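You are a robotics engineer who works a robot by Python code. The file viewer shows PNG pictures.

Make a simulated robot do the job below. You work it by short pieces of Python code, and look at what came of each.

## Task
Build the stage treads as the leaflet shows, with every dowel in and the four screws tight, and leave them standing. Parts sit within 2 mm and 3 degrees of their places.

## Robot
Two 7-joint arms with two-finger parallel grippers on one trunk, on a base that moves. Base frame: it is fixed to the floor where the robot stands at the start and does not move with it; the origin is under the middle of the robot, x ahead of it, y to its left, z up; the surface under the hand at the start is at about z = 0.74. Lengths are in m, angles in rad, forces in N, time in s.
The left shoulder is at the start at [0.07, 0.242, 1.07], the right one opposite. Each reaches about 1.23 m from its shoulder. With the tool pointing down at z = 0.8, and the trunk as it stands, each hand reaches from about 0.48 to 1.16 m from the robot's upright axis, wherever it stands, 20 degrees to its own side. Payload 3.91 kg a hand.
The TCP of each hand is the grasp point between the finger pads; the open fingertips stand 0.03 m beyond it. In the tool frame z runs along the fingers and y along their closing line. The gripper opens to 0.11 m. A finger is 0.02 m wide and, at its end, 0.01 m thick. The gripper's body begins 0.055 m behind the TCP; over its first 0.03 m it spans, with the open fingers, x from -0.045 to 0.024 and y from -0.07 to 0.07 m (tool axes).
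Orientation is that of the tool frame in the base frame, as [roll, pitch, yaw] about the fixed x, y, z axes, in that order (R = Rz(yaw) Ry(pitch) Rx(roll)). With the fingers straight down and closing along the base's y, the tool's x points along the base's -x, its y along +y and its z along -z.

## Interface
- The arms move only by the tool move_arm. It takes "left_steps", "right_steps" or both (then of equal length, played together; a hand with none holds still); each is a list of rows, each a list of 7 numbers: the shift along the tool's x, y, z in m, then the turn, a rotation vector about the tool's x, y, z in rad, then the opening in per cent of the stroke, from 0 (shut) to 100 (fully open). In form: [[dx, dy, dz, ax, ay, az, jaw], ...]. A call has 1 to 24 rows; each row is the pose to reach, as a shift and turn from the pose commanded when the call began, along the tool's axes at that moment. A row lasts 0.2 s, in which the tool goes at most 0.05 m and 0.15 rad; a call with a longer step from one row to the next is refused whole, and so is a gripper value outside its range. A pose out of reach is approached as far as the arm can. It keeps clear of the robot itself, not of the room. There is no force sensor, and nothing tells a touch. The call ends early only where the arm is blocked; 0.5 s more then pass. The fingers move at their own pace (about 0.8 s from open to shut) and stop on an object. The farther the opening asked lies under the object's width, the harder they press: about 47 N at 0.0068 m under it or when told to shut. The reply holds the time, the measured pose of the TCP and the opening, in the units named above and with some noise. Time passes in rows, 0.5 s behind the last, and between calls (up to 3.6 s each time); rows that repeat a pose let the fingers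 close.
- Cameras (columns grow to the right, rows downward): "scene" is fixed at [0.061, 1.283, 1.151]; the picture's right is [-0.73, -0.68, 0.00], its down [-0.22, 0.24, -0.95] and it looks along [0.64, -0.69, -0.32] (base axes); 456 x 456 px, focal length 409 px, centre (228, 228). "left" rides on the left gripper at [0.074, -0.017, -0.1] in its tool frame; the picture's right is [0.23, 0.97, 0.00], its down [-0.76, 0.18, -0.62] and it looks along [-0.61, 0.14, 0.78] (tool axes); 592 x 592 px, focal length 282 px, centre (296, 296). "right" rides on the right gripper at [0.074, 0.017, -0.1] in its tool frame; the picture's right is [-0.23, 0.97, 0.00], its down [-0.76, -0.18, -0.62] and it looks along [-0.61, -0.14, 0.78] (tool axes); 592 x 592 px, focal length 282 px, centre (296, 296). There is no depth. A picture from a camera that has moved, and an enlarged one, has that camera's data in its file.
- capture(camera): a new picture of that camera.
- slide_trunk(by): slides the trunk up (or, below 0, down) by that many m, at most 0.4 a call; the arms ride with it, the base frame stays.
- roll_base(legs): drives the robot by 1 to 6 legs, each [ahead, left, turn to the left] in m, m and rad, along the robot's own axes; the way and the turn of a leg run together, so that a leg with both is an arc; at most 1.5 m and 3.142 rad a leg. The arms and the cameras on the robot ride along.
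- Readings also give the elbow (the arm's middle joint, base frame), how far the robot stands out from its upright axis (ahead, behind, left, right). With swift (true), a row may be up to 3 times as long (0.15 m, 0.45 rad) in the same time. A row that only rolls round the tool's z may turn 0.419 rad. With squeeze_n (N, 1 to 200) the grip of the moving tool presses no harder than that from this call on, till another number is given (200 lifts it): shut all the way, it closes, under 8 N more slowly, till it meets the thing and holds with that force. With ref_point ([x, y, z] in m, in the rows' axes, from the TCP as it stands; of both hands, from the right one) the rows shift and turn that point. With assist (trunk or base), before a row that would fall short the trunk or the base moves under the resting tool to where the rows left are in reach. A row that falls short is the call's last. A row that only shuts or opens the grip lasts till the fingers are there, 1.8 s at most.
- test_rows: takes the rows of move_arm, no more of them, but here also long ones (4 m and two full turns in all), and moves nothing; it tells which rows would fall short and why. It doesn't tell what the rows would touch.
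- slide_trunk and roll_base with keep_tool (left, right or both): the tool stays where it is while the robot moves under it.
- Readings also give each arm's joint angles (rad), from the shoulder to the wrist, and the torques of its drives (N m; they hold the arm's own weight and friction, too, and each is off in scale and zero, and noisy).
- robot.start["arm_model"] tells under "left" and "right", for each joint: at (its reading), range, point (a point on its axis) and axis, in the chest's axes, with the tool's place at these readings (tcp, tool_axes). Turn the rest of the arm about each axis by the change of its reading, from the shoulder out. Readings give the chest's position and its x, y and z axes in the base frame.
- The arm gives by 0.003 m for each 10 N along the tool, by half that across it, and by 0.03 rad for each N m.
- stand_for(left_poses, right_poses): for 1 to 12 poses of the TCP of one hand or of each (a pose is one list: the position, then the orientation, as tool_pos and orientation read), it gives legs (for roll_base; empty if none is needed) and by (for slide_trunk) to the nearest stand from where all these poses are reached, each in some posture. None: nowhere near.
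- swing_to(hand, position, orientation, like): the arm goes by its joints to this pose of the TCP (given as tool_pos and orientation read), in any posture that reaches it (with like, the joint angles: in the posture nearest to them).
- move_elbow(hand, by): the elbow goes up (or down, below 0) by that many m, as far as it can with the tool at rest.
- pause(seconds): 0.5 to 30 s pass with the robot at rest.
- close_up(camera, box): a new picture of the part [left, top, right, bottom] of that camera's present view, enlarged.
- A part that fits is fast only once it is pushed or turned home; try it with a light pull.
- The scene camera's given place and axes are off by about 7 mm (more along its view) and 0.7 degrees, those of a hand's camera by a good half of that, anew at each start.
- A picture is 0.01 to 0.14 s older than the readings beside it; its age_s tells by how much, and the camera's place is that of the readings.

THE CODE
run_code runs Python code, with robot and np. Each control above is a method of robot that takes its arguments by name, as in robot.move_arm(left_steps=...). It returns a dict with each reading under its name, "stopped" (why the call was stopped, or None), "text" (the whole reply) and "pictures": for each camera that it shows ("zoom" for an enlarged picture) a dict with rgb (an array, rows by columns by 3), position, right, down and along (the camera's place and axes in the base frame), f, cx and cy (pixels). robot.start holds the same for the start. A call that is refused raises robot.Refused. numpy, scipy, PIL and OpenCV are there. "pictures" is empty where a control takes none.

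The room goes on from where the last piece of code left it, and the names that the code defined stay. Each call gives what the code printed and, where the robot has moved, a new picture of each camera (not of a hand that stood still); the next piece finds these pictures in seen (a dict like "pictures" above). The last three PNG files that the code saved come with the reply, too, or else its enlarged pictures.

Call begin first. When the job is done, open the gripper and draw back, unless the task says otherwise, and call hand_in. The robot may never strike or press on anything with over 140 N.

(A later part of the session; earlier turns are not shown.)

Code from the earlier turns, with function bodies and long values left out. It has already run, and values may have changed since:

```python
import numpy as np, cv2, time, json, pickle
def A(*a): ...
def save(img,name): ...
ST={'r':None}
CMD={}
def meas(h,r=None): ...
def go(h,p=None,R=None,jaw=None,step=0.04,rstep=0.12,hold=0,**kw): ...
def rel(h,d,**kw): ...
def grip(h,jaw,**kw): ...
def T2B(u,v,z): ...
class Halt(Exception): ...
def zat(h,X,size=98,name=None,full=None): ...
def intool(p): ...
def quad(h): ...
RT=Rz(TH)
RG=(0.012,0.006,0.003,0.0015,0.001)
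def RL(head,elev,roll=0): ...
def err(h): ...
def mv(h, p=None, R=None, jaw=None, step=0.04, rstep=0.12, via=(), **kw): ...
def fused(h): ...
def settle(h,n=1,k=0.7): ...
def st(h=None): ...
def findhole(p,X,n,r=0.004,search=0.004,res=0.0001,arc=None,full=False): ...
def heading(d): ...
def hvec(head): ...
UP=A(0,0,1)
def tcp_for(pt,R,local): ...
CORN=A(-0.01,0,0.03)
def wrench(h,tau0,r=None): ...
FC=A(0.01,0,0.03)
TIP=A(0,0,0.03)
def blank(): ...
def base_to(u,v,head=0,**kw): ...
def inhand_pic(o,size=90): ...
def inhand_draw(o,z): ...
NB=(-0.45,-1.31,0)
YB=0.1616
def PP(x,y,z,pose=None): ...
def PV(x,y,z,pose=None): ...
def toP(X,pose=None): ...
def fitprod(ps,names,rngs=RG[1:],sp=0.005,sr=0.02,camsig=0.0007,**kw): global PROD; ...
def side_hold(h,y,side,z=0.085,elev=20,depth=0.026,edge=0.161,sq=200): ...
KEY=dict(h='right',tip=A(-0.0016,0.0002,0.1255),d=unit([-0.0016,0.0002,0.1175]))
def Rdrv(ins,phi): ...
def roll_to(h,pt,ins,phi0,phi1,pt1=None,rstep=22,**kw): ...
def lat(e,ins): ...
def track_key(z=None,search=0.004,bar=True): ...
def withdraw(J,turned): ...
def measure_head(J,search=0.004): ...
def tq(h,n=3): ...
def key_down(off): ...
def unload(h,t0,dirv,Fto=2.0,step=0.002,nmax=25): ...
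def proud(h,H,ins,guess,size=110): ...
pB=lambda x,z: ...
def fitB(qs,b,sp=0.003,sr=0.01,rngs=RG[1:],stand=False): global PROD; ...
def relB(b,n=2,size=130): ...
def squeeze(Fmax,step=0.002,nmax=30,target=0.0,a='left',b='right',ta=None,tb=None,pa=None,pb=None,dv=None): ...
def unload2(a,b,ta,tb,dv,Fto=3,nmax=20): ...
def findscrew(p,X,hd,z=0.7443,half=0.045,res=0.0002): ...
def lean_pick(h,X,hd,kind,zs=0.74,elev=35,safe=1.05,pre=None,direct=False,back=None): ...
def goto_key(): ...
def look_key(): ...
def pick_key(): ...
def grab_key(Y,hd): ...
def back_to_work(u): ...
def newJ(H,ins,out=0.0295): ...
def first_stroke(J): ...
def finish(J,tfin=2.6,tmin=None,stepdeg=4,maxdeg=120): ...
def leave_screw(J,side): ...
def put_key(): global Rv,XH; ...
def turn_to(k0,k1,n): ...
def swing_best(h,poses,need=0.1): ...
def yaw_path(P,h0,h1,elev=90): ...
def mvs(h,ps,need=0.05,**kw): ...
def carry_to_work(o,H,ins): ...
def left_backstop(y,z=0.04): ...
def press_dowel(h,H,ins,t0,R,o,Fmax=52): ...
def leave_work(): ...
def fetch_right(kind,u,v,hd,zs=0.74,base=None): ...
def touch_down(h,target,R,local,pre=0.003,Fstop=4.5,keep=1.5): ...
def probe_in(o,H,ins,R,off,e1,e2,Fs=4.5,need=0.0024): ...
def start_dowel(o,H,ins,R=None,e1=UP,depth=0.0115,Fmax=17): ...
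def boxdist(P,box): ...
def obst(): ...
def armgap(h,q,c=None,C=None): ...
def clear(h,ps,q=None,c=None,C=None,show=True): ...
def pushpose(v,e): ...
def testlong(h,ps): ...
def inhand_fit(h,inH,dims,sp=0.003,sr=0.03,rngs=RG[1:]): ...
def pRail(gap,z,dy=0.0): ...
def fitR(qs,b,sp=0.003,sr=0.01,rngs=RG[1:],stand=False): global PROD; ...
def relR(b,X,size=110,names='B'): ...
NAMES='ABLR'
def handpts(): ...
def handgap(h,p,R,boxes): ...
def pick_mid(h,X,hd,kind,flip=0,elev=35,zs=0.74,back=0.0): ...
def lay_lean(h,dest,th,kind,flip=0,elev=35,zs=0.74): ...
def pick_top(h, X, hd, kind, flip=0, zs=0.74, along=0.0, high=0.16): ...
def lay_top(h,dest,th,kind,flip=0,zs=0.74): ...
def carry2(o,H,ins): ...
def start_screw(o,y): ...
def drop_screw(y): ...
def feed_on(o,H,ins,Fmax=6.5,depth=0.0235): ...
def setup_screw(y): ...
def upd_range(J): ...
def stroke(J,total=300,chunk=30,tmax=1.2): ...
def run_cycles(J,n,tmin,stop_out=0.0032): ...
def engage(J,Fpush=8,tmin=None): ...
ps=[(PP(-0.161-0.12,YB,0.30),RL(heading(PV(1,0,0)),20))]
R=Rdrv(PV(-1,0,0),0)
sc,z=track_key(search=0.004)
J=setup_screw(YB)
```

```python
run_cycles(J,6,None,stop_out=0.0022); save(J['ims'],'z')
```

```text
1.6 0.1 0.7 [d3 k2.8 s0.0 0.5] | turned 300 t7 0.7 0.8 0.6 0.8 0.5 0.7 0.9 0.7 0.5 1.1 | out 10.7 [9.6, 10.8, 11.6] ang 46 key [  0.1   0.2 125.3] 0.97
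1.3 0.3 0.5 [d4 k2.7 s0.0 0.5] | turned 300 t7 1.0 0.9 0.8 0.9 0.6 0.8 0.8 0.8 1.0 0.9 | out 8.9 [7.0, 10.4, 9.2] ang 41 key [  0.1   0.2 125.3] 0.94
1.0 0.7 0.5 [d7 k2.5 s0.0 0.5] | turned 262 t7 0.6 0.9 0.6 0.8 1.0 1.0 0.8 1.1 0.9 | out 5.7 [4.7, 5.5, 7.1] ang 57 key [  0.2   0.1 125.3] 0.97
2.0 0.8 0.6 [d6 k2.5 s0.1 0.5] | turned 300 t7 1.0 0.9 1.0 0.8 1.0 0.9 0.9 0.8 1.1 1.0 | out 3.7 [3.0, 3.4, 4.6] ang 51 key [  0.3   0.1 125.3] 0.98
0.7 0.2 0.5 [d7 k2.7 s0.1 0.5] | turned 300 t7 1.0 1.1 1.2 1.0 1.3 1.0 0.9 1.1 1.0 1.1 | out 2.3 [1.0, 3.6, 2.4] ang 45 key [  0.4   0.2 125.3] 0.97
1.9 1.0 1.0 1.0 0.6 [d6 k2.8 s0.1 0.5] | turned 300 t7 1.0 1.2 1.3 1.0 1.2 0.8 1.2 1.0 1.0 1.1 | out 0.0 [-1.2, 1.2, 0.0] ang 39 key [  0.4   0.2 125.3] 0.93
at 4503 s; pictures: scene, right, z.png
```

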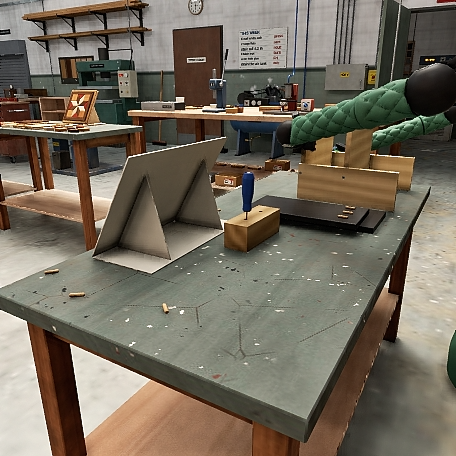

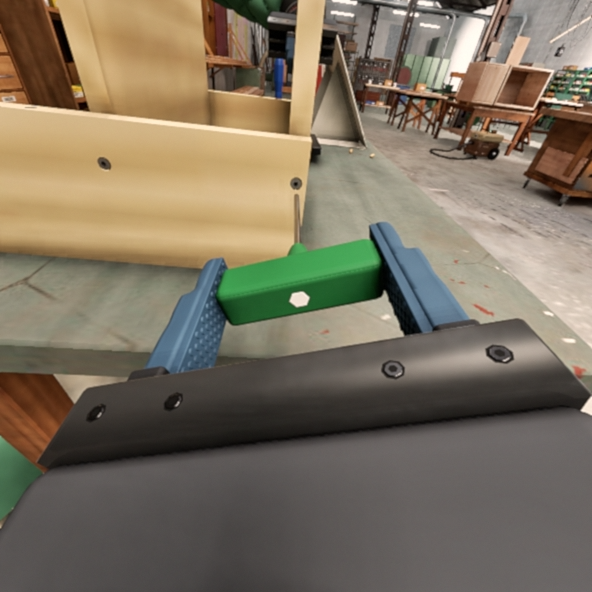

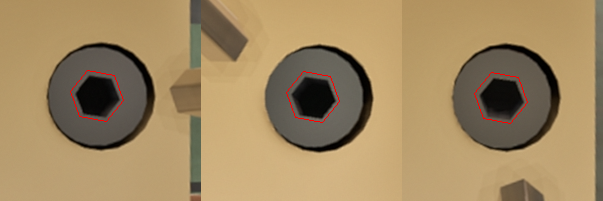

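```python
def finish2(J,tfin=2.62,maxdeg=120):
    ins=J['ins']; upd_range(J); m,pre=engage(J); print(m); tot=0; log=[]; phi0=J['phi']; t=0
    while tot<maxdeg:
        c=3 if t<2.3 else 2; p1=J['ptc']+ins*0.003*c/360; roll_to('right',J['ptc'],ins,J['phi'],J['phi']+c,p1,tolp=0.03,tolr=0.25); J['ptc']=p1; J['phi']+=c; tot+=c
        ts=[];ls=[]
        for k in range(3 if t>1.4 else 1):
            go('right',verbose=False,tolp=0.06,tolr=0.3); ts.append(ST['r']['right_joint torques'][6]); ls.append(-np.rad2deg(err('right')[1]@ins))
        t=np.mean(ts); log.append('%d:%.2f/%.1f'%(tot,t,np.mean(ls)))
        if (t+np.mean(ls)/1.66)/2>tfin: break
    print(' '.join(log))
    for k in range(6):
        roll_to('right',J['ptc'],ins,J['phi'],J['phi']-2,tolp=0.03,tolr=0.25); J['phi']-=2
        if tq('right',1)[6]<0.5: break
    a0=J['ang']; withdraw(J,tot); print('ang %.1f -> %.1f'%(a0,J['ang']),J['outs']); return t
t=finish2(J); save(J['ims'],'z')
```

```text
0.9 1.5 0.8 0.5 [d4 k2.3 s0.1 0.6]
3:0.36/0.2 6:1.03/1.5 9:0.98/1.8 12:1.31/1.7 15:0.90/1.8 18:1.08/1.9 21:1.31/2.0 24:1.08/1.5 27:1.16/1.8 30:1.05/1.7 33:1.03/2.0 36:1.29/1.7 39:1.16/2.0 42:1.17/2.0 45:1.19/1.9 48:1.07/2.0 51:1.18/1.7 54:0.96/1.9 57:1.22/2.1 60:1.10/1.7 63:1.35/2.1 66:1.40/2.2 69:1.45/2.6 72:1.74/3.0 75:1.82/3.4 78:2.16/3.7 81:1.99/3.8 84:2.41/4.3 86:2.52/4.2 88:2.62/4.7
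ang 39.1 -> 57.2 [(np.float64(1.4), 0.8), (np.float64(-1.4), 0.75), (np.float64(1.2), 0.75)]
at 4557 s; pictures: scene, right, z.png
```

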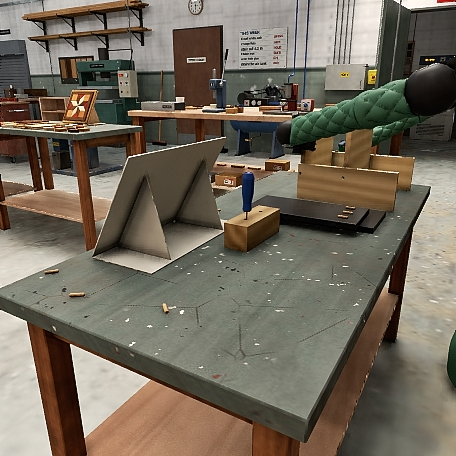

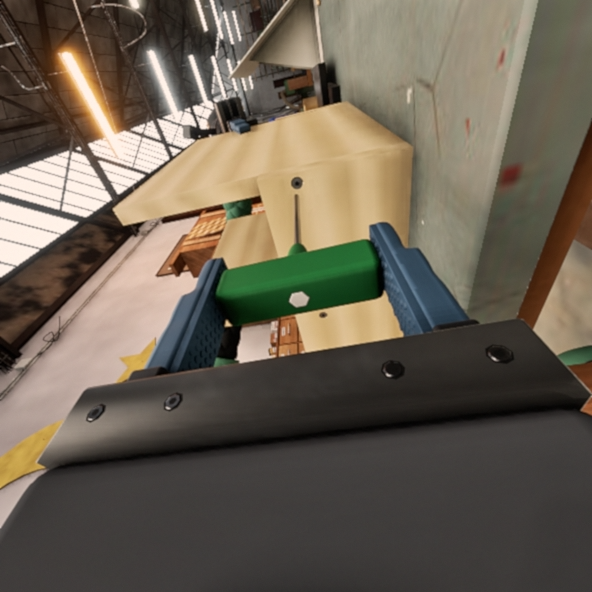

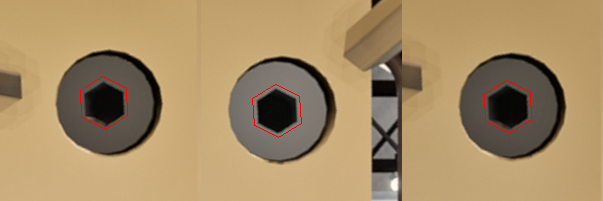

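```python
ins=J['ins']; roll_to('right',J['Hd']-ins*0.026,ins,J['phi'],0,J['Hd']-ins*0.06,rstep=8); J['phi']=0
fitprod(quad('left')+quad('right'),NAMES,rngs=RG); ins=PV(-1,0,0); H=PP(0.179,0,0.098); R=Rdrv(ins,0); mv('right',tcp_for(H-ins*0.06,R,KEY['tip']),R); fitprod(quad('left')+quad('right'),NAMES); H=PP(0.179,0,0.098)
J=newJ(H,ins,out=0.0); J['Hd']=H.copy(); measure_head(J); J['trust']=0.5; print(J['ang'],J['outs']); upd_range(J)
m,pre=engage(J); print(m); log=[]; tot=0
for i in range(12):
    roll_to('right',J['ptc'],ins,J['phi'],J['phi']+1.5,tolp=0.03,tolr=0.25); J['phi']+=1.5; tot+=1.5
    t=tq('right',2)[6]; log.append('%.1f:%.2f/%.1f'%(tot,t,-np.rad2deg(err('right')[1]@ins)))
    if t>2.05: break
print(' '.join(log))
for k in range(6):
    roll_to('right',J['ptc'],ins,J['phi'],J['phi']-2,tolp=0.03,tolr=0.25); J['phi']-=2
    if tq('right',1)[6]<0.5: break
withdraw(J,0); print(J['ang'],J['outs']); save(J['ims'],'z')
```

```text
prod moved [-1.3 11.2] -0.73 at [ 0.2464 -1.202 ] -91.04
  prod moved [-0.7  0.6] 0.26 at [ 0.2456 -1.2014] -90.79
59.28231886663675 [(np.float64(0.8), 0.51), (np.float64(0.6), 0.64), (np.float64(0.0), 0.48)]
0.9 0.7 0.3 [d5 k2.2 s0.1 0.6]
1.5:0.12/0.3 3.0:0.14/0.3 4.5:0.47/0.5 6.0:1.02/1.6 7.5:1.50/2.6 9.0:2.15/3.9
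59.23052251425567 [(np.float64(-0.2), 0.49), (np.float64(1.2), 0.74), (np.float64(-0.2), 0.49)]
at 4599 s; pictures: scene, right, z.png
```

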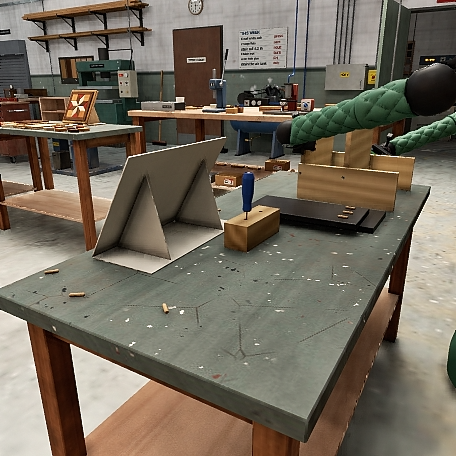

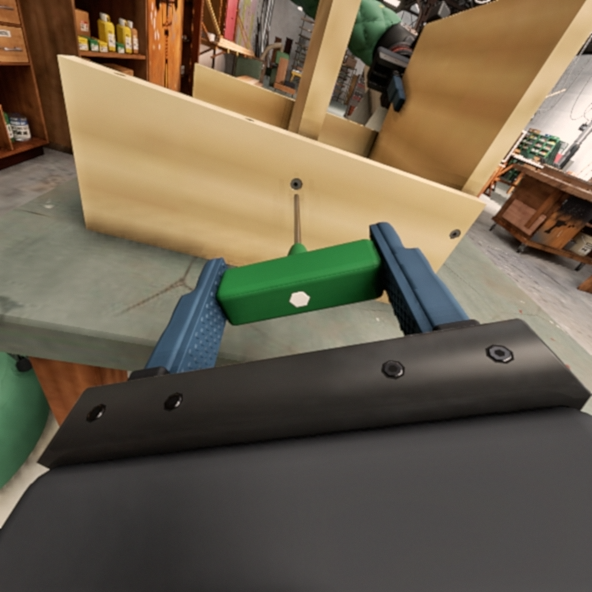

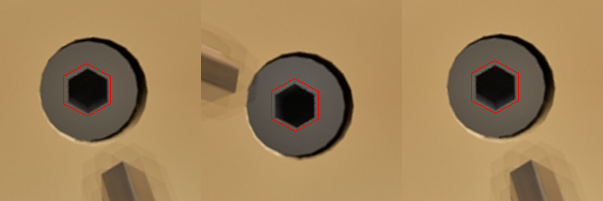

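```python
leave_screw(J,-1); fitprod(quad('left')+quad('right'),NAMES); sc,z=track_key(search=0.004); print(sc,KEY['tip'])
im=put_key(); save(im,'z'); st()
```

```text
prod moved [-0.8  0.1] -0.16 at [ 0.2448 -1.2013] -90.94
0.963037371635437 [0.0004 0.0001 0.1253]
base [-0.483 -0.429  1.018]
4:3.2/1.9 0:2.8/1.1 -4:1.5/1.5 -8:0.3/1.9 -16:2.2/1.1 -26:-0.5/0.8 -36:2.6/2.1 -46:1.3/0.5 -52:1.6/1.6 -56:0.7/1.2 -59:0.6/2.5 -61:2.8/1.2 -63:-2.3/1.7
key at [ 0.3608 -0.5929  0.8746] 0.6
left T [ 0.1645 -0.0394  1.1711] z [ 0.29 -0.77 -0.57] x [ 0.2  -0.53  0.82] w 0.05 q [ 1.42  1.48 -1.46  2.08 -0.89  0.82 -0.93] elb [-0.34  0.35  1.3 ]
right T [ 0.3623 -0.5885  1.1409] z [ 0.01 -0.01 -1.  ] x [ 0.    1.   -0.01] w 0.1013 q [ 1.52  0.69 -1.45  1.65 -1.62  1.66 -0.6 ] elb [ 0.04 -0.98  1.3 ]
t 4645.9 base [-0.483 -0.429  1.018] chest z 1.3079
at 4646 s; pictures: scene, right, left, z.png
```

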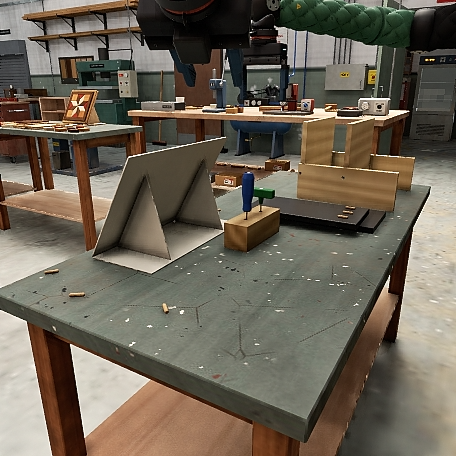

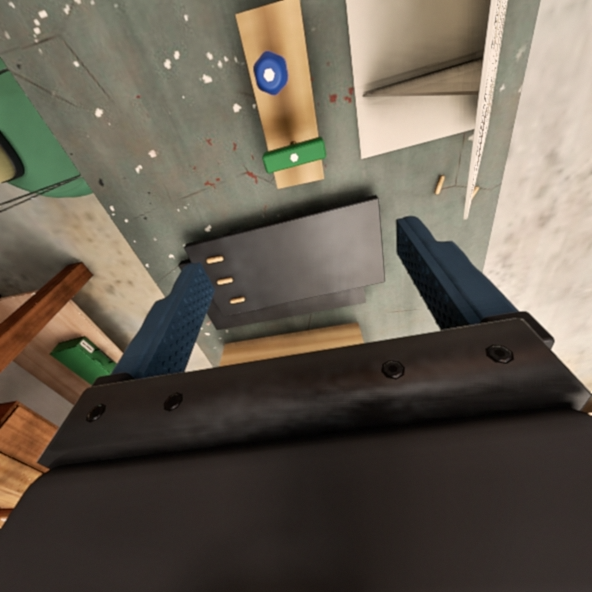

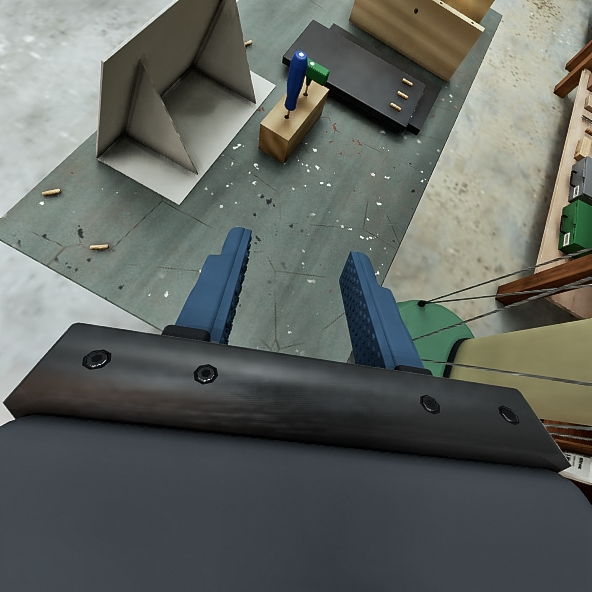

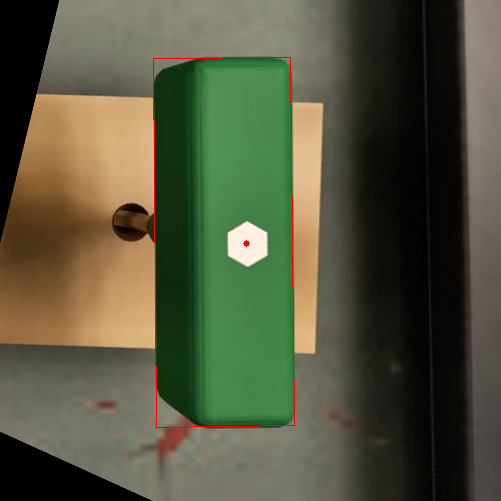

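```python
def vpick(h,X,hd,flip=0,zs=0.74,high=0.16):
    im,ax=pick_top(h,X,hd,'dowel',flip=flip,zs=zs,along=0.010,high=high)
    return dict(h=h,kind='dowel',tip=A(ax-0.015,0,0.026),d=A(-1,0,0),L=0.03,im=im)
def vshow(o): 
    z=inhand_pic(o,90); save(np.hstack([inhand_draw(o,z),cv2.resize(o['im'],(592,592))]),'z'); return z
ps=[(T2B(0.20,-0.74,1.1),RL(30,90)),(tcp_for(T2B(0.18,-0.751,0.776),RL(0,90),TIP),RL(0,90))]; clear('right',ps); mvs('right',ps[:1])
oR=vpick('right',T2B(0.169,-0.751,0.78),0,zs=0.776); mv('right',CMD['right'][0]+UP*0.1); z=vshow(oR); print(oR['tip']); st('right')
```

```text
reach 2 / 2 margin [0.48, 0.62] gap [(0.3, 'A'), (0.15, 'drv')]
  touch [2.3, -1.6, -2.8, -3.6, -6.9] -7.3
  dowel at [ 0.1686 -0.7509  0.78  ] -1.0 touch -1.8 w 0.0065 ax -11.0
[-0.026  0.     0.026]
right T [ 0.1775 -0.7511  0.9629] z [-0. -0. -1.] x [ 1.   -0.02 -0.  ] w 0.0065 q [ 1.27  1.12 -1.52  2.05 -1.79  1.44  0.98] elb [-0.14 -1.14  1.23]
t 4665.0 base [-0.483 -0.429  1.018] chest z 1.3087
at 4665 s; pictures: scene, right, z.png
```

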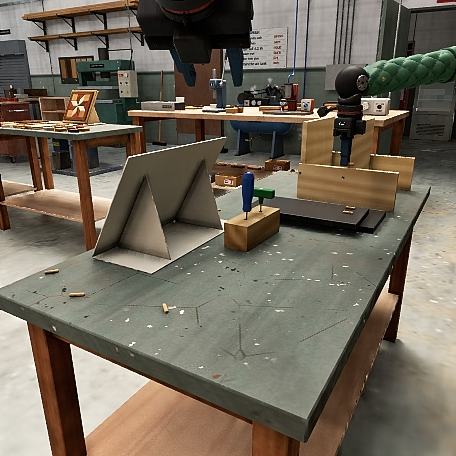

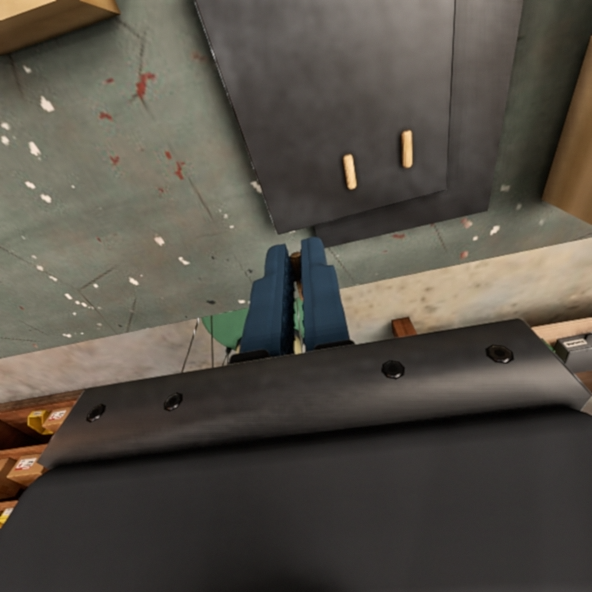

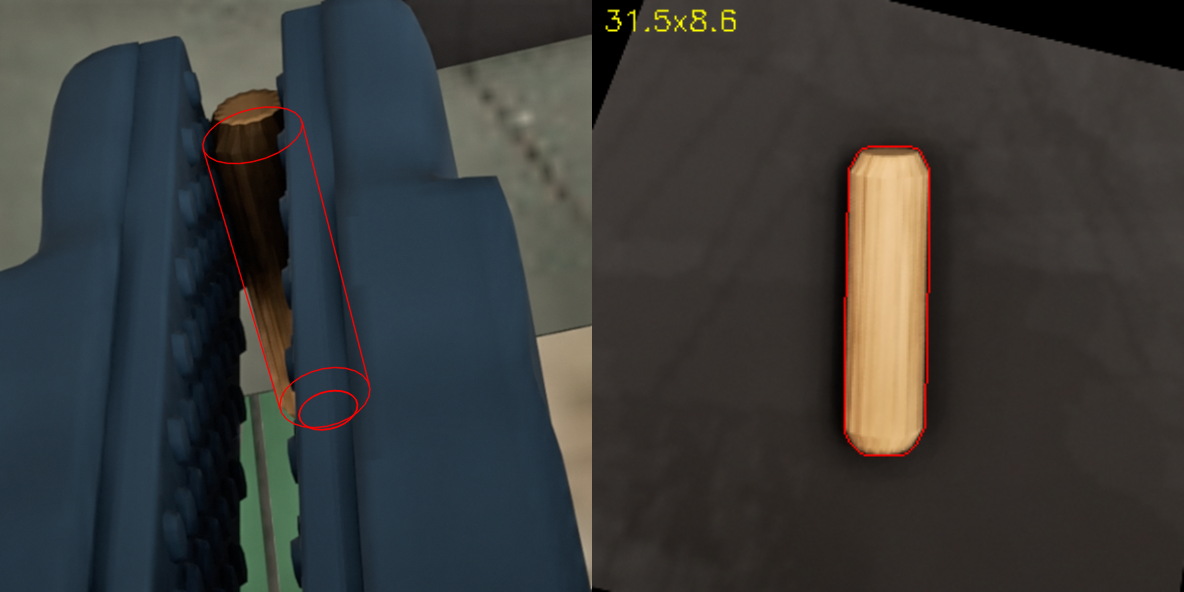

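```python
oR['tip']=oR['tip']+A(0.001,0,0)
mvs('right',[(T2B(0.15,-0.72,1.2),RL(45,90)),(T2B(0.15,-0.78,1.22),RL(88,45))]); mv('left',T2B(0.13,0.02,1.17),RL(-60,60))
base_to(*NB)
mvs('right',[(T2B(0.15,-1.60,1.05),RL(90,30)),(T2B(0.15,-1.50,0.97),RL(90,10))])
ps=[(T2B(0.17,-0.84,1.05),RL(-10,90)),(tcp_for(T2B(0.18,-0.802,0.776),RL(0,90),TIP),RL(0,90))]; clear('left',ps); mvs('left',ps[:1])
oL=vpick('left',T2B(0.168,-0.802,0.78),0,zs=0.776); mv('left',CMD['left'][0]+UP*0.1); z=vshow(oL); print(oL['tip'])
mvs('left',[(T2B(0.16,-0.84,1.0),RL(-80,70)),(T2B(0.15,-0.90,0.97),RL(-90,10))]); fitprod(quad('left')+quad('right'),NAMES)
for h,x in(('left',-0.170),('right',0.170)):
    for y in(-0.049,-0.1436):
        H=PP(x,y,0.132); z=zat(h,H,70); Y,sc,rr,im=findhole(z,H,UP,0.004,0.004,full=True); print(h,np.round(toP(Y)*1000,1),round(float(sc),2))
st()
```

```text
base [-0.455 -1.312  0.674]
  reach 2 / 2 margin [0.46, 0.69] gap [(0.25, 'A'), (0.19, 'drv')]
  touch [-0.9, -0.8, -5.4] -1.4
  dowel at [ 0.167  -0.8029  0.78  ] 1.1 touch -0.1 w 0.0066 ax -11.6
[-0.0266  0.      0.026 ]
  prod moved [-0.5 -0.5] -0.04 at [ 0.2443 -1.2018] -90.99
left [-170.3  -47.9  132. ] 1.0
left [-171.3 -145.7  132. ] 0.17
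right [168.3 -48.6 132. ] 1.0
right [ 168.1 -144.1  132. ] 0.76
left T [ 0.1515 -0.8989  0.9699] z [ 0.01 -0.99 -0.17] x [-0.   -0.17  0.99] w 0.0061 q [ 0.96  1.37 -1.46  1.8  -0.2   1.07 -2.  ] elb [-0.27 -0.54  1.23]
right T [ 0.1509 -1.4993  0.9718] z [ 0.    0.99 -0.17] x [0.   0.17 0.99] w 0.0065 q [ 0.78  1.16 -1.26  2.01 -0.43  0.69 -1.75] elb [-0.19 -2.03  1.14]
t 4702.1 base [-0.455 -1.312  0.674] chest z 1.3105
at 4702 s; pictures: scene, right, left, z.png
```

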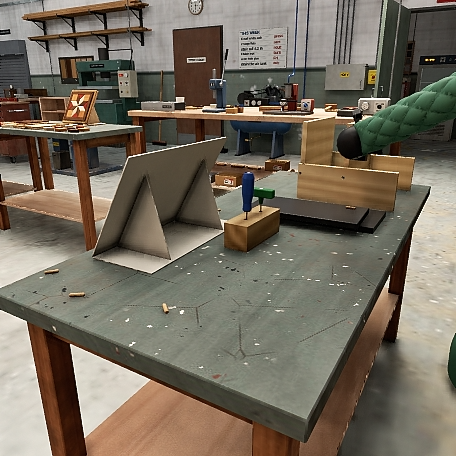

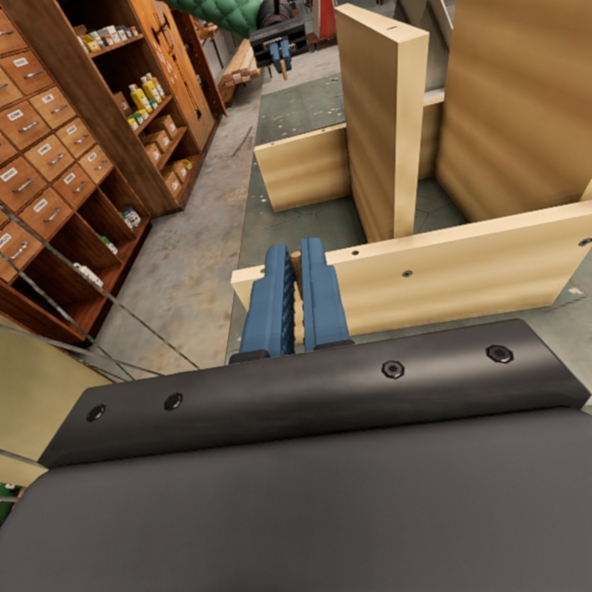

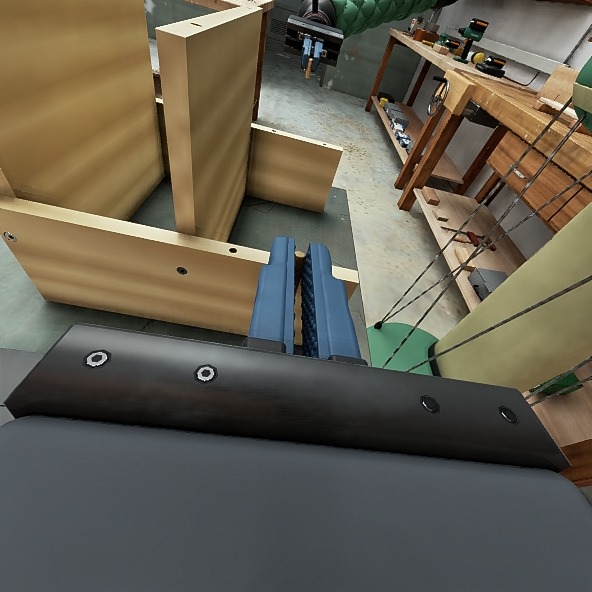

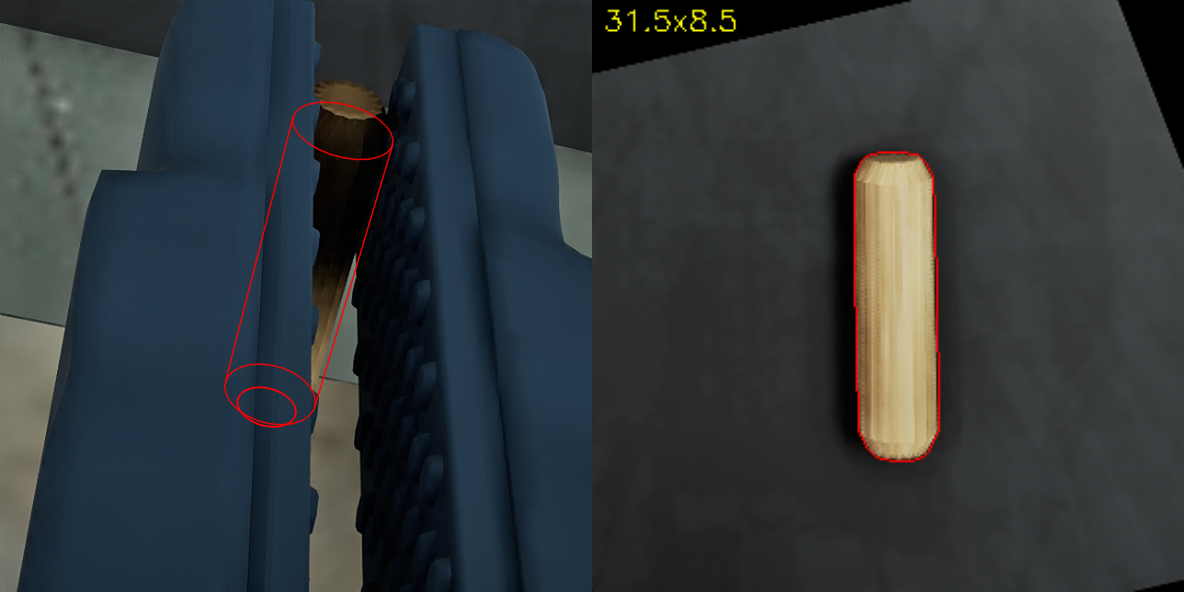

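```python
oL['tip']=oL['tip']+A(0.0012,0.0002,0)
def vlook(o,H,head,n=3):
    h=o['h']; R=RL(head,0); sy=1 if h=='right' else -1; side=R[:,1]*sy
    P0=tcp_for(H+UP*0.012-side*0.028-R[:,2]*0.02,R,o['tip'])
    mvs(h,[(P0+UP*0.03-R[:,2]*0.02,R),(P0,R)]); Ys=[]
    for i in range(n):
        go(h,verbose=False); z=zat(h,H,70); Y,sc,rr,im=findhole(z,H,UP,0.004,0.004,full=True)
        if sc>0.7: Ys.append(Y)
    if not Ys: save(im,'z'); raise Halt('hole not seen')
    Y=np.mean(Ys,0); print('  hole',np.round(RT.T@(Y-H)*1000,1),'spread',np.round(np.ptp(np.array(Ys)@RT,axis=0)*1000,1)); return H+(Y-H)*0.7,R
def vstart(o,H,head,depth=0.0105,Fmax=17):
    h=o['h']; H,R=vlook(o,H,head); ins=-UP
    mv(h,tcp_for(H+UP*0.012,R,o['tip']),R); off=np.zeros(3)
    for k,d in enumerate((0.009,0.007,0.006,0.005,0.005)):
        go(h,tcp_for(H+UP*d+off,R,o['tip']),R,verbose=False); P,Rm=fused(h); e=lat(P+Rm@o['tip']-H,ins); off=off-e*(0.7 if k==0 else 0.45)
    off,d,t0=probe_in(o,H,ins,R,off,R[:,2],R[:,1]); iT=RT.T@ins; log=[]
    while d<0.022:
        d+=0.0012; go(h,tcp_for(H+ins*d+off,R,o['tip']),R,verbose=False,tolp=0.03); P,Rm=meas(h); F=wrench(h,t0); e=(P+Rm@o['tip']-H)@ins; f=F@iT; Fl=F-f*iT
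        log.append('%.1f/%.0f/%.0f'%(e*1000,f,np.linalg.norm(Fl)))
        if np.linalg.norm(Fl)>2.5: off=off-RT@Fl*0.00008
        if e>=depth or f>Fmax: break
    print('  feed',' '.join(log)); z=zat(h,H+UP*0.01,100); save(inhand_draw(o,intool(z)),'z'); return H,t0,R
HR,t0R,RR_=vstart(oR,PP(0.170,-0.1436,0.132),heading(PV(-1,0,0)))
z=zat('left',HR+UP*0.015,50); save(z['rgb'],'z2')
```

```text
hole [0.5 2.2 0. ] spread [0.1 0.1 0. ]
  probe (0, 0) -3.0/-1 -2.2/0 -2.0/0 -0.2/-2 1.4/-0 1.5/2 2.8/3 2.8/3 3.8/5
  feed 3.8/6/3 4.3/10/2 4.5/9/2 5.7/11/3 6.4/13/2 7.5/14/3 9.0/15/4 9.1/13/3 10.2/15/2 10.7/15/3
at 4718 s; pictures: scene, right, z.png, z2.png
```

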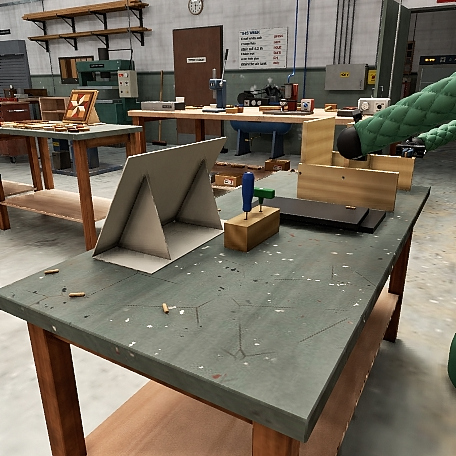

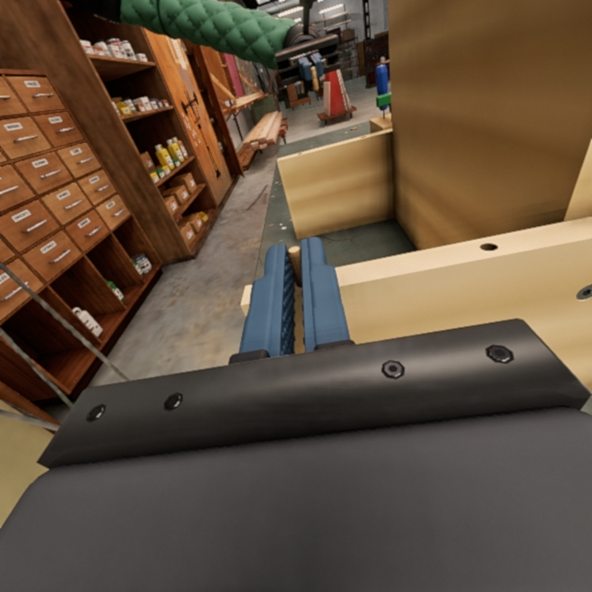

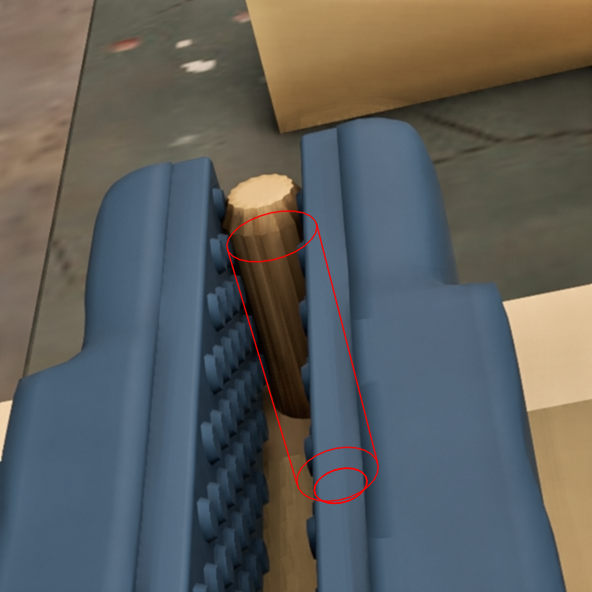

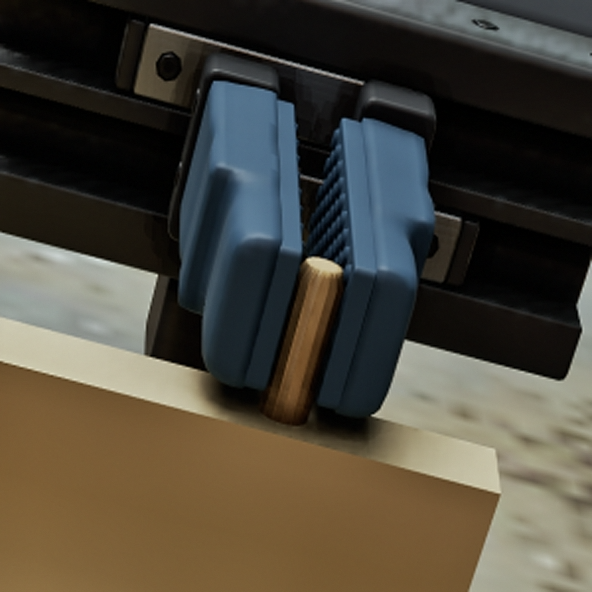

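```python
import inspect,os,glob
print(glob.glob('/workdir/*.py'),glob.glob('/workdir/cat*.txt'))
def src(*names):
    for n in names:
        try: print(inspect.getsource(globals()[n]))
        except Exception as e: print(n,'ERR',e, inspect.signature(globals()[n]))
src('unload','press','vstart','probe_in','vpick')
blank()
```

```text
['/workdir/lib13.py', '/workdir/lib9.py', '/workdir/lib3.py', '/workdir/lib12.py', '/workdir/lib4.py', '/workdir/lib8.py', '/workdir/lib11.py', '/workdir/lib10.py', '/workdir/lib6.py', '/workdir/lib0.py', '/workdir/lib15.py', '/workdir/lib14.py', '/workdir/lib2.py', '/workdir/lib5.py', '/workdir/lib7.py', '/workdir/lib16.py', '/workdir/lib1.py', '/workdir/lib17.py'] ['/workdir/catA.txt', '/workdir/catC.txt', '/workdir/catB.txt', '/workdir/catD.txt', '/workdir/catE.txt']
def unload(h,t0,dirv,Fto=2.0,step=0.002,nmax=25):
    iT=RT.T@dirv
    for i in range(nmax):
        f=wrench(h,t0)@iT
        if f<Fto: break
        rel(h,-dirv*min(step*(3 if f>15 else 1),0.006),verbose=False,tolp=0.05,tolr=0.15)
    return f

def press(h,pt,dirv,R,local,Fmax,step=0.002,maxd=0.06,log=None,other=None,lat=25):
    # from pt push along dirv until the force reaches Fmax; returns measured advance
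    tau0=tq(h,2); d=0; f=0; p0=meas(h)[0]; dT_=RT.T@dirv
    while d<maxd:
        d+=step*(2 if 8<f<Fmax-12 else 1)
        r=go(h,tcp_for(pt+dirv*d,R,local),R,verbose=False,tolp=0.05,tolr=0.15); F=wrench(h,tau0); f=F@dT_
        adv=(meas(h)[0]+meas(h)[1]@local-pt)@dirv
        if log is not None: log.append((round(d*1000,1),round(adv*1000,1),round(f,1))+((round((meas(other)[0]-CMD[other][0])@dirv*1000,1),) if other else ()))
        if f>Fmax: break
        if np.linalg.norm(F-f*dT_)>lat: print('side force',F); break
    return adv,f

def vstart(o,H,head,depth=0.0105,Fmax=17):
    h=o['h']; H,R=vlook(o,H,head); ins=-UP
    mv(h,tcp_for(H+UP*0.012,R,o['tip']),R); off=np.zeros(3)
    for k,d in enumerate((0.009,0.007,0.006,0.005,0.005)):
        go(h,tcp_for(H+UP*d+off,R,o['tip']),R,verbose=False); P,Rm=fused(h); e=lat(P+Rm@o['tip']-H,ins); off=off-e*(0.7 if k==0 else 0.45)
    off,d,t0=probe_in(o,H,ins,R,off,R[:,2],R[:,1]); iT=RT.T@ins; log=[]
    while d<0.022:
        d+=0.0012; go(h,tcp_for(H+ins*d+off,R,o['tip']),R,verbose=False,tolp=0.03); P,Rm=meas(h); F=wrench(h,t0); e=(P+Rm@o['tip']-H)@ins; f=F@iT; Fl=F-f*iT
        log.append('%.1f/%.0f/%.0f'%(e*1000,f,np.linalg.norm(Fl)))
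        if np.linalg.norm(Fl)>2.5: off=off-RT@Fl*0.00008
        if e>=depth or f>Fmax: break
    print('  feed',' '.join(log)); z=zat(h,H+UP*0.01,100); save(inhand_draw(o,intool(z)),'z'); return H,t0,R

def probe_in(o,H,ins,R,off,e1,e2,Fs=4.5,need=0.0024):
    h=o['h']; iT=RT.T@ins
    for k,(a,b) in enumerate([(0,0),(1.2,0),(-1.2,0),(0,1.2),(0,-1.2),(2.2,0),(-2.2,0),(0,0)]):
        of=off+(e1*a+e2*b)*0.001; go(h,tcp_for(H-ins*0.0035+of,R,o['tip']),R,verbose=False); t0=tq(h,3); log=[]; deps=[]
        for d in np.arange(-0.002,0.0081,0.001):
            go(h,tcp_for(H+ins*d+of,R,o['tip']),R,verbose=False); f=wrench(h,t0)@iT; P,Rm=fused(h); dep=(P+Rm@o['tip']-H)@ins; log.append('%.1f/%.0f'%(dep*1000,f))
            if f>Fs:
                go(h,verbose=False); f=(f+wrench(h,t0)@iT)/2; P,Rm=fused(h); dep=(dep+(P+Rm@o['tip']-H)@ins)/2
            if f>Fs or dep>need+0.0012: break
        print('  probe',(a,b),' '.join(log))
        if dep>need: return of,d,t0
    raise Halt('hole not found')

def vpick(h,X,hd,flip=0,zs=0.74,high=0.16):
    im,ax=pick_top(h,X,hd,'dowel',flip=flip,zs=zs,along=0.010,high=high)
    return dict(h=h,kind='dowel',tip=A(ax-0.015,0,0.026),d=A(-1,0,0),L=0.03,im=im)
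at 4718 s; pictures: none, as the robot has not moved
```

```python
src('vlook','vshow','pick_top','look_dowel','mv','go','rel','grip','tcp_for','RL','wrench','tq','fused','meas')
print('TIP',TIP,'CORN',CORN,'FC',FC)
blank()
```

```text
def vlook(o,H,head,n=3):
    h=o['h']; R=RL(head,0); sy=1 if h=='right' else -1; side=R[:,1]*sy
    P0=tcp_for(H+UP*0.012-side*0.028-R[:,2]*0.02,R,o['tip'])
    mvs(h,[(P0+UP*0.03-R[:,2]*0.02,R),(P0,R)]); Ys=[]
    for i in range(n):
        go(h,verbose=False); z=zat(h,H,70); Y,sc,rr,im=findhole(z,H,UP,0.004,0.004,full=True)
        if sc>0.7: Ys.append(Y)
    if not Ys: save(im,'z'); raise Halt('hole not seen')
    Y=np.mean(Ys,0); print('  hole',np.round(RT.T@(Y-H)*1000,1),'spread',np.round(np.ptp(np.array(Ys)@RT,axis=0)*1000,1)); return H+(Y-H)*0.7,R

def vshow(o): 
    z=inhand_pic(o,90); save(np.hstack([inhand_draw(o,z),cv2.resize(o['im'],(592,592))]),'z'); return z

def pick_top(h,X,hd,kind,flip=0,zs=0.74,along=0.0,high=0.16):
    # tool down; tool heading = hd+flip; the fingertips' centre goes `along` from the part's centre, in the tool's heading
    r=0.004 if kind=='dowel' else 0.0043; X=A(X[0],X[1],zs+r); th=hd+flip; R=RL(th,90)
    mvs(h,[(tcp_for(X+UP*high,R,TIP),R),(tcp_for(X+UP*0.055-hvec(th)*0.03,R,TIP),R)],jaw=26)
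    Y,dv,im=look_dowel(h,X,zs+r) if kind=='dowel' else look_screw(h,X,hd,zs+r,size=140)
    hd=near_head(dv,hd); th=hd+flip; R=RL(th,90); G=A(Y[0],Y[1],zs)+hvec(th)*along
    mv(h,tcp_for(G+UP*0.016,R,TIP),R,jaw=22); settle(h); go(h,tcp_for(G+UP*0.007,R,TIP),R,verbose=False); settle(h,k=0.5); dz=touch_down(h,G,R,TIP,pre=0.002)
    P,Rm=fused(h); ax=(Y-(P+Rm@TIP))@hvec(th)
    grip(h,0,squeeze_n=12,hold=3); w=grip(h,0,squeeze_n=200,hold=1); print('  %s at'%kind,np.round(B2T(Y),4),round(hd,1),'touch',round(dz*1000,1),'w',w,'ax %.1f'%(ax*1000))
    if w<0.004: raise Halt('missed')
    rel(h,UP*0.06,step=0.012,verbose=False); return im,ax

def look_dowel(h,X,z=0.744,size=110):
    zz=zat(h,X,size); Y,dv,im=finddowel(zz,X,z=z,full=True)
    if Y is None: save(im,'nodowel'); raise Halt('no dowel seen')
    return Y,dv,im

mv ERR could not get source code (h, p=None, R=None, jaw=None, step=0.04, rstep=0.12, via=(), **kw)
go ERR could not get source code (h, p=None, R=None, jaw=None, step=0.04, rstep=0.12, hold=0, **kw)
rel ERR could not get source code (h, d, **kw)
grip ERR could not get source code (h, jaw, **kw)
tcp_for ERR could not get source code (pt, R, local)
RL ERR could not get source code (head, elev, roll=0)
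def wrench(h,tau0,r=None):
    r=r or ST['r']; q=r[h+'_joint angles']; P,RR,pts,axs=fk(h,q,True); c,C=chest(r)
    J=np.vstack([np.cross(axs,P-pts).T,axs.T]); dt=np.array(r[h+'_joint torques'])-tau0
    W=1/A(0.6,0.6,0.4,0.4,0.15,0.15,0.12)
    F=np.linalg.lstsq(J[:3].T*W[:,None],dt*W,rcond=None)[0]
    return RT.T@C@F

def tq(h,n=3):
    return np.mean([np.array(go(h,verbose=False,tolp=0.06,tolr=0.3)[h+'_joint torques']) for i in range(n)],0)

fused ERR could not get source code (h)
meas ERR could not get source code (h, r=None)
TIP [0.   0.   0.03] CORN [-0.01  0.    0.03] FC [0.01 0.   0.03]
at 4718 s; pictures: none, as the robot has not moved
```

```python
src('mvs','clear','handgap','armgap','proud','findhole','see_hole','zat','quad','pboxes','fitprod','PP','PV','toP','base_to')
blank()
```

```text
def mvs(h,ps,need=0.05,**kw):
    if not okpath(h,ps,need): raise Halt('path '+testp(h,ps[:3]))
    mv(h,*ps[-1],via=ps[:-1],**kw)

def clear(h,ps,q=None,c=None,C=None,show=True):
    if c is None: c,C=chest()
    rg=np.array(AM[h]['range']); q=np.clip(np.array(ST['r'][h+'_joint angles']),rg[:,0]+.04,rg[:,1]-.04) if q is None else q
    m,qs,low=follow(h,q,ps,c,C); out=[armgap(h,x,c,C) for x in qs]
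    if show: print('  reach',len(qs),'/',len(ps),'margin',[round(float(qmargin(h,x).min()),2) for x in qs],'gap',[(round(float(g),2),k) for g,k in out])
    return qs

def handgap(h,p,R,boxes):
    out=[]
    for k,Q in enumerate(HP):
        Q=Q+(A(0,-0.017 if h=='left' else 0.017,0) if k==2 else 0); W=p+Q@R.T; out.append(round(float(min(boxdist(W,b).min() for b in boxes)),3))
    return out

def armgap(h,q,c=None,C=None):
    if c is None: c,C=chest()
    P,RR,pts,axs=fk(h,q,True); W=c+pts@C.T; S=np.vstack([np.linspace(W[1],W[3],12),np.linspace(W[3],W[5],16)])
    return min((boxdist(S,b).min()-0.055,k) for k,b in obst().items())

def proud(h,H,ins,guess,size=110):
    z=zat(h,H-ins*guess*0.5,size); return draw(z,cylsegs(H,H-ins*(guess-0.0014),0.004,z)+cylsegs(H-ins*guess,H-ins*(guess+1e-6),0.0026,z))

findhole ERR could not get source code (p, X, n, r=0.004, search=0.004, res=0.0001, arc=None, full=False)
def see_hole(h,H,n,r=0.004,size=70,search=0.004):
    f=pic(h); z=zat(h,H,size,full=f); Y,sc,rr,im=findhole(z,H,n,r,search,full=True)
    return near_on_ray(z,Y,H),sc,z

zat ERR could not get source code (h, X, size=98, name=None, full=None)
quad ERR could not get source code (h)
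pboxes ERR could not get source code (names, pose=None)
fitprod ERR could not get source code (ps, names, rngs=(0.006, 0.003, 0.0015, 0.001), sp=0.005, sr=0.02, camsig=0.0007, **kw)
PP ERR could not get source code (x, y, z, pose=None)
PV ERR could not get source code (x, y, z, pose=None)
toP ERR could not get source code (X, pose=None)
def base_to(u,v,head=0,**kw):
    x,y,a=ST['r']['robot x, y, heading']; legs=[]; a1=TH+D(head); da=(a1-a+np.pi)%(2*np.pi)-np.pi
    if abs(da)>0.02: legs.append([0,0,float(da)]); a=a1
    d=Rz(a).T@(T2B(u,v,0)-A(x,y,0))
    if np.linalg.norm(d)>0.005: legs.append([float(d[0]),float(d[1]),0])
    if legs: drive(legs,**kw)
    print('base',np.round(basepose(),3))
at 4718 s; pictures: none, as the robot has not moved
```

```python
print(unload('right',t0R,-UP)); grip('right',22,hold=1)
P,R=CMD['right'][0],CMD['right'][1]
rel('right',-R[:,2]*0.06+UP*0.002,step=0.015)
print(np.round(toP(HR),4)); 
save(proud('right',HR,-UP,0.022),'z')
print(st())
```

```text
0.9728423147982084
[ 0.1684 -0.1433  0.132 ]
left T [ 0.1513 -0.8999  0.9677] z [ 0.01 -0.99 -0.17] x [-0.   -0.17  0.99] w 0.0061 q [ 0.96  1.37 -1.46  1.8  -0.2   1.07 -2.  ] elb [-0.27 -0.54  1.23]
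right T [ 0.096  -1.4546  0.8876] z [0.02 1.   0.  ] x [-0. -0.  1.] w 0.0246 q [ 0.52  1.06 -1.17  1.98 -0.28  0.68 -2.06] elb [-0.22 -2.    1.06]
t 4721.1 base [-0.455 -1.312  0.674] chest z 1.309
None
at 4721 s; pictures: scene, right, z.png
```

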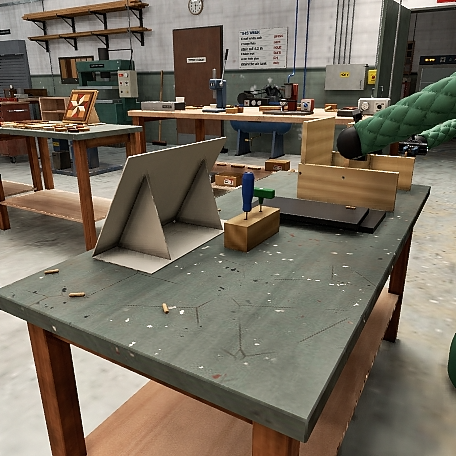

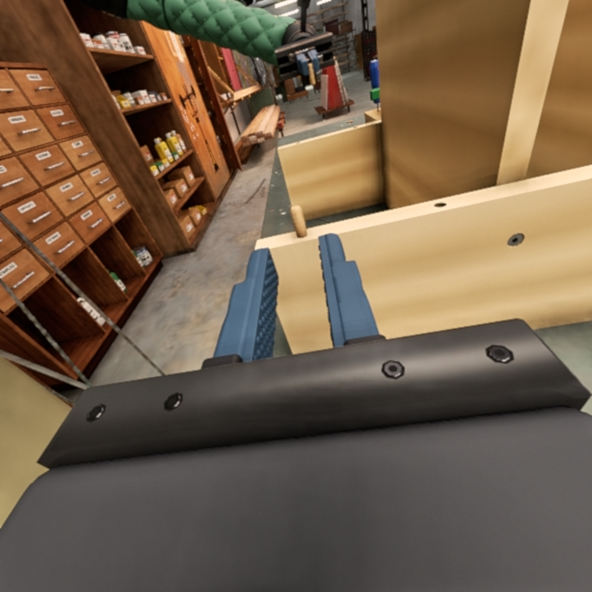

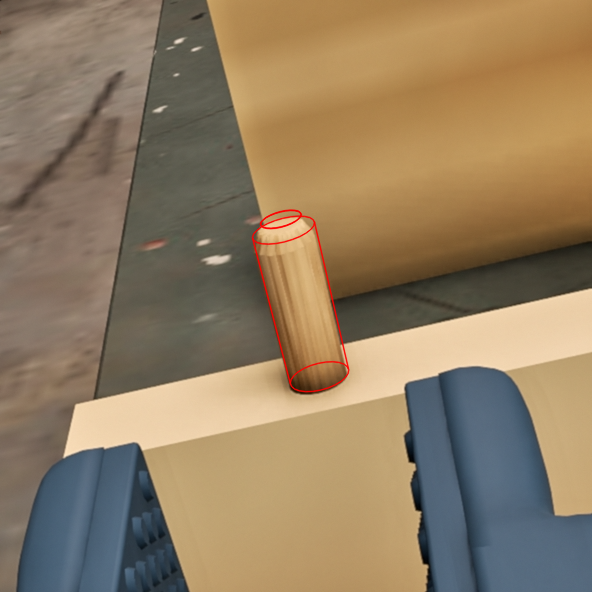

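```python
s='''
SIDE=A(-0.01,0,0.016)
def vhome(h,H,head,Fmax=55,start=0.028,el=0):
    R=RL(head,el); grip(h,0,squeeze_n=200,hold=0)
    mv(h,tcp_for(H+UP*(start+0.006)-R[:,2]*0.05,R,SIDE),R); mv(h,tcp_for(H+UP*(start+0.004),R,SIDE),R,step=0.02); go(h,tcp_for(H+UP*start,R,SIDE),R,verbose=False); settle(h,k=0.5)
    t0=tq(h,2); d=0; iT=RT.T@(-UP); log=[]; f=0; off=lat(CMD[h][0]+R@SIDE-H,UP)
    while d<0.04:
        d+=0.002 if (f<Fmax-15) else 0.0012
        go(h,tcp_for(H+UP*(start-d)+off,R,SIDE),R,verbose=False,tolp=0.05,tolr=0.15); F=wrench(h,t0); f=F@iT; P,Rm=fused(h); e=(P+Rm@SIDE-H)[2]; Fl=F-f*iT
        log.append('%.1f/%.0f/%.0f'%(e*1000,f,np.linalg.norm(Fl)))
        if f>Fmax or np.linalg.norm(Fl)>20 or e<0.007: break
    print('  home',' '.join(log)); unload(h,t0,-UP); rel(h,UP*0.008,verbose=False); rel(h,-R[:,2]*0.06,step=0.02,verbose=False)
    im=proud(h,H,-UP,0.010,size=70); save(im,'z'); return im
'''
open('/workdir/lib18.py','w').write(s); exec(compile(s,'/workdir/lib18.py','exec'))
hdR=heading(PV(-1,0,0)); hdL=heading(PV(1,0,0)); print(hdR,hdL)
im=vhome('right',HR,hdR)
```

```text
89.01494440571095 -90.98505559428905
  home 25.9/-2/1 24.8/1/3 22.9/0/1 20.9/0/3 20.8/7/1 20.6/11/4 20.4/17/3 19.1/20/3 18.5/20/3 17.3/25/2 15.4/29/4 15.0/31/6 13.6/32/5 12.3/37/5 11.4/39/6 9.6/39/7 9.6/43/8 9.6/45/6 8.9/52/2 9.5/55/3 9.5/58/2
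at 4738 s; pictures: scene, right, z.png
```

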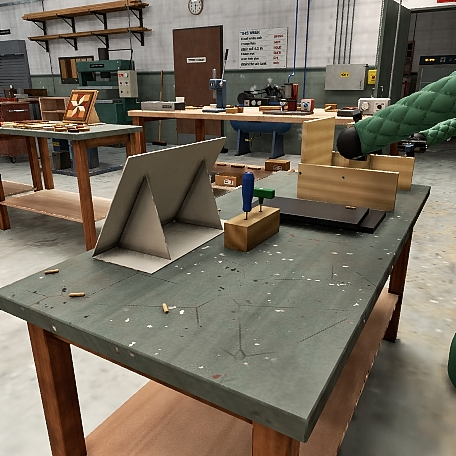

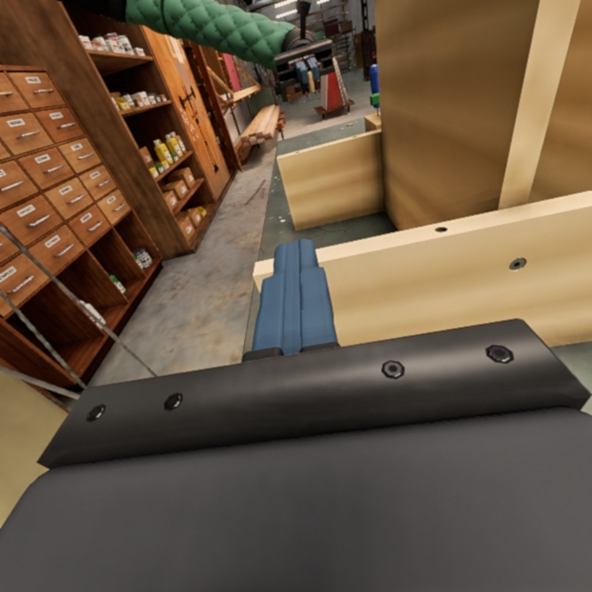

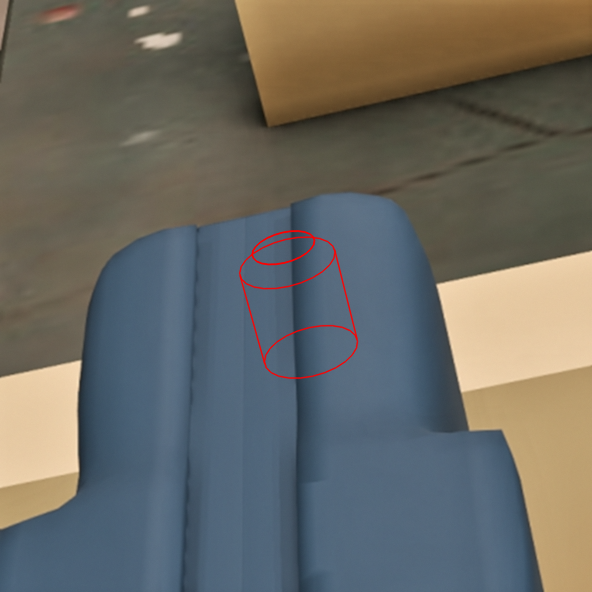

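```python
grip('right',40,hold=1); im=proud('right',HR,-UP,0.010,size=70)
for y in (-0.049,-0.1436):
    H=PP(-0.170,y,0.132); R=RL(hdL,0); clear('left',[(tcp_for(H+UP*0.05-R[:,2]*0.04,R,oL['tip']),R),(tcp_for(H-UP*0.01,R,oL['tip']),R)])
print(list(obst().keys()))
save(im,'z')
```

```text
off right [0.0026 0.0031 0.0024] [-0.005   0.003   0.0008]
  reach 2 / 2 margin [0.83, 0.88] gap [(0.15, 'drv'), (0.15, 'L')]
  reach 2 / 2 margin [0.65, 0.69] gap [(0.2, 'L'), (0.15, 'L')]
['A', 'B', 'L', 'R', 'leaf', 'drv']
at 4739 s; pictures: scene, right, z.png
```

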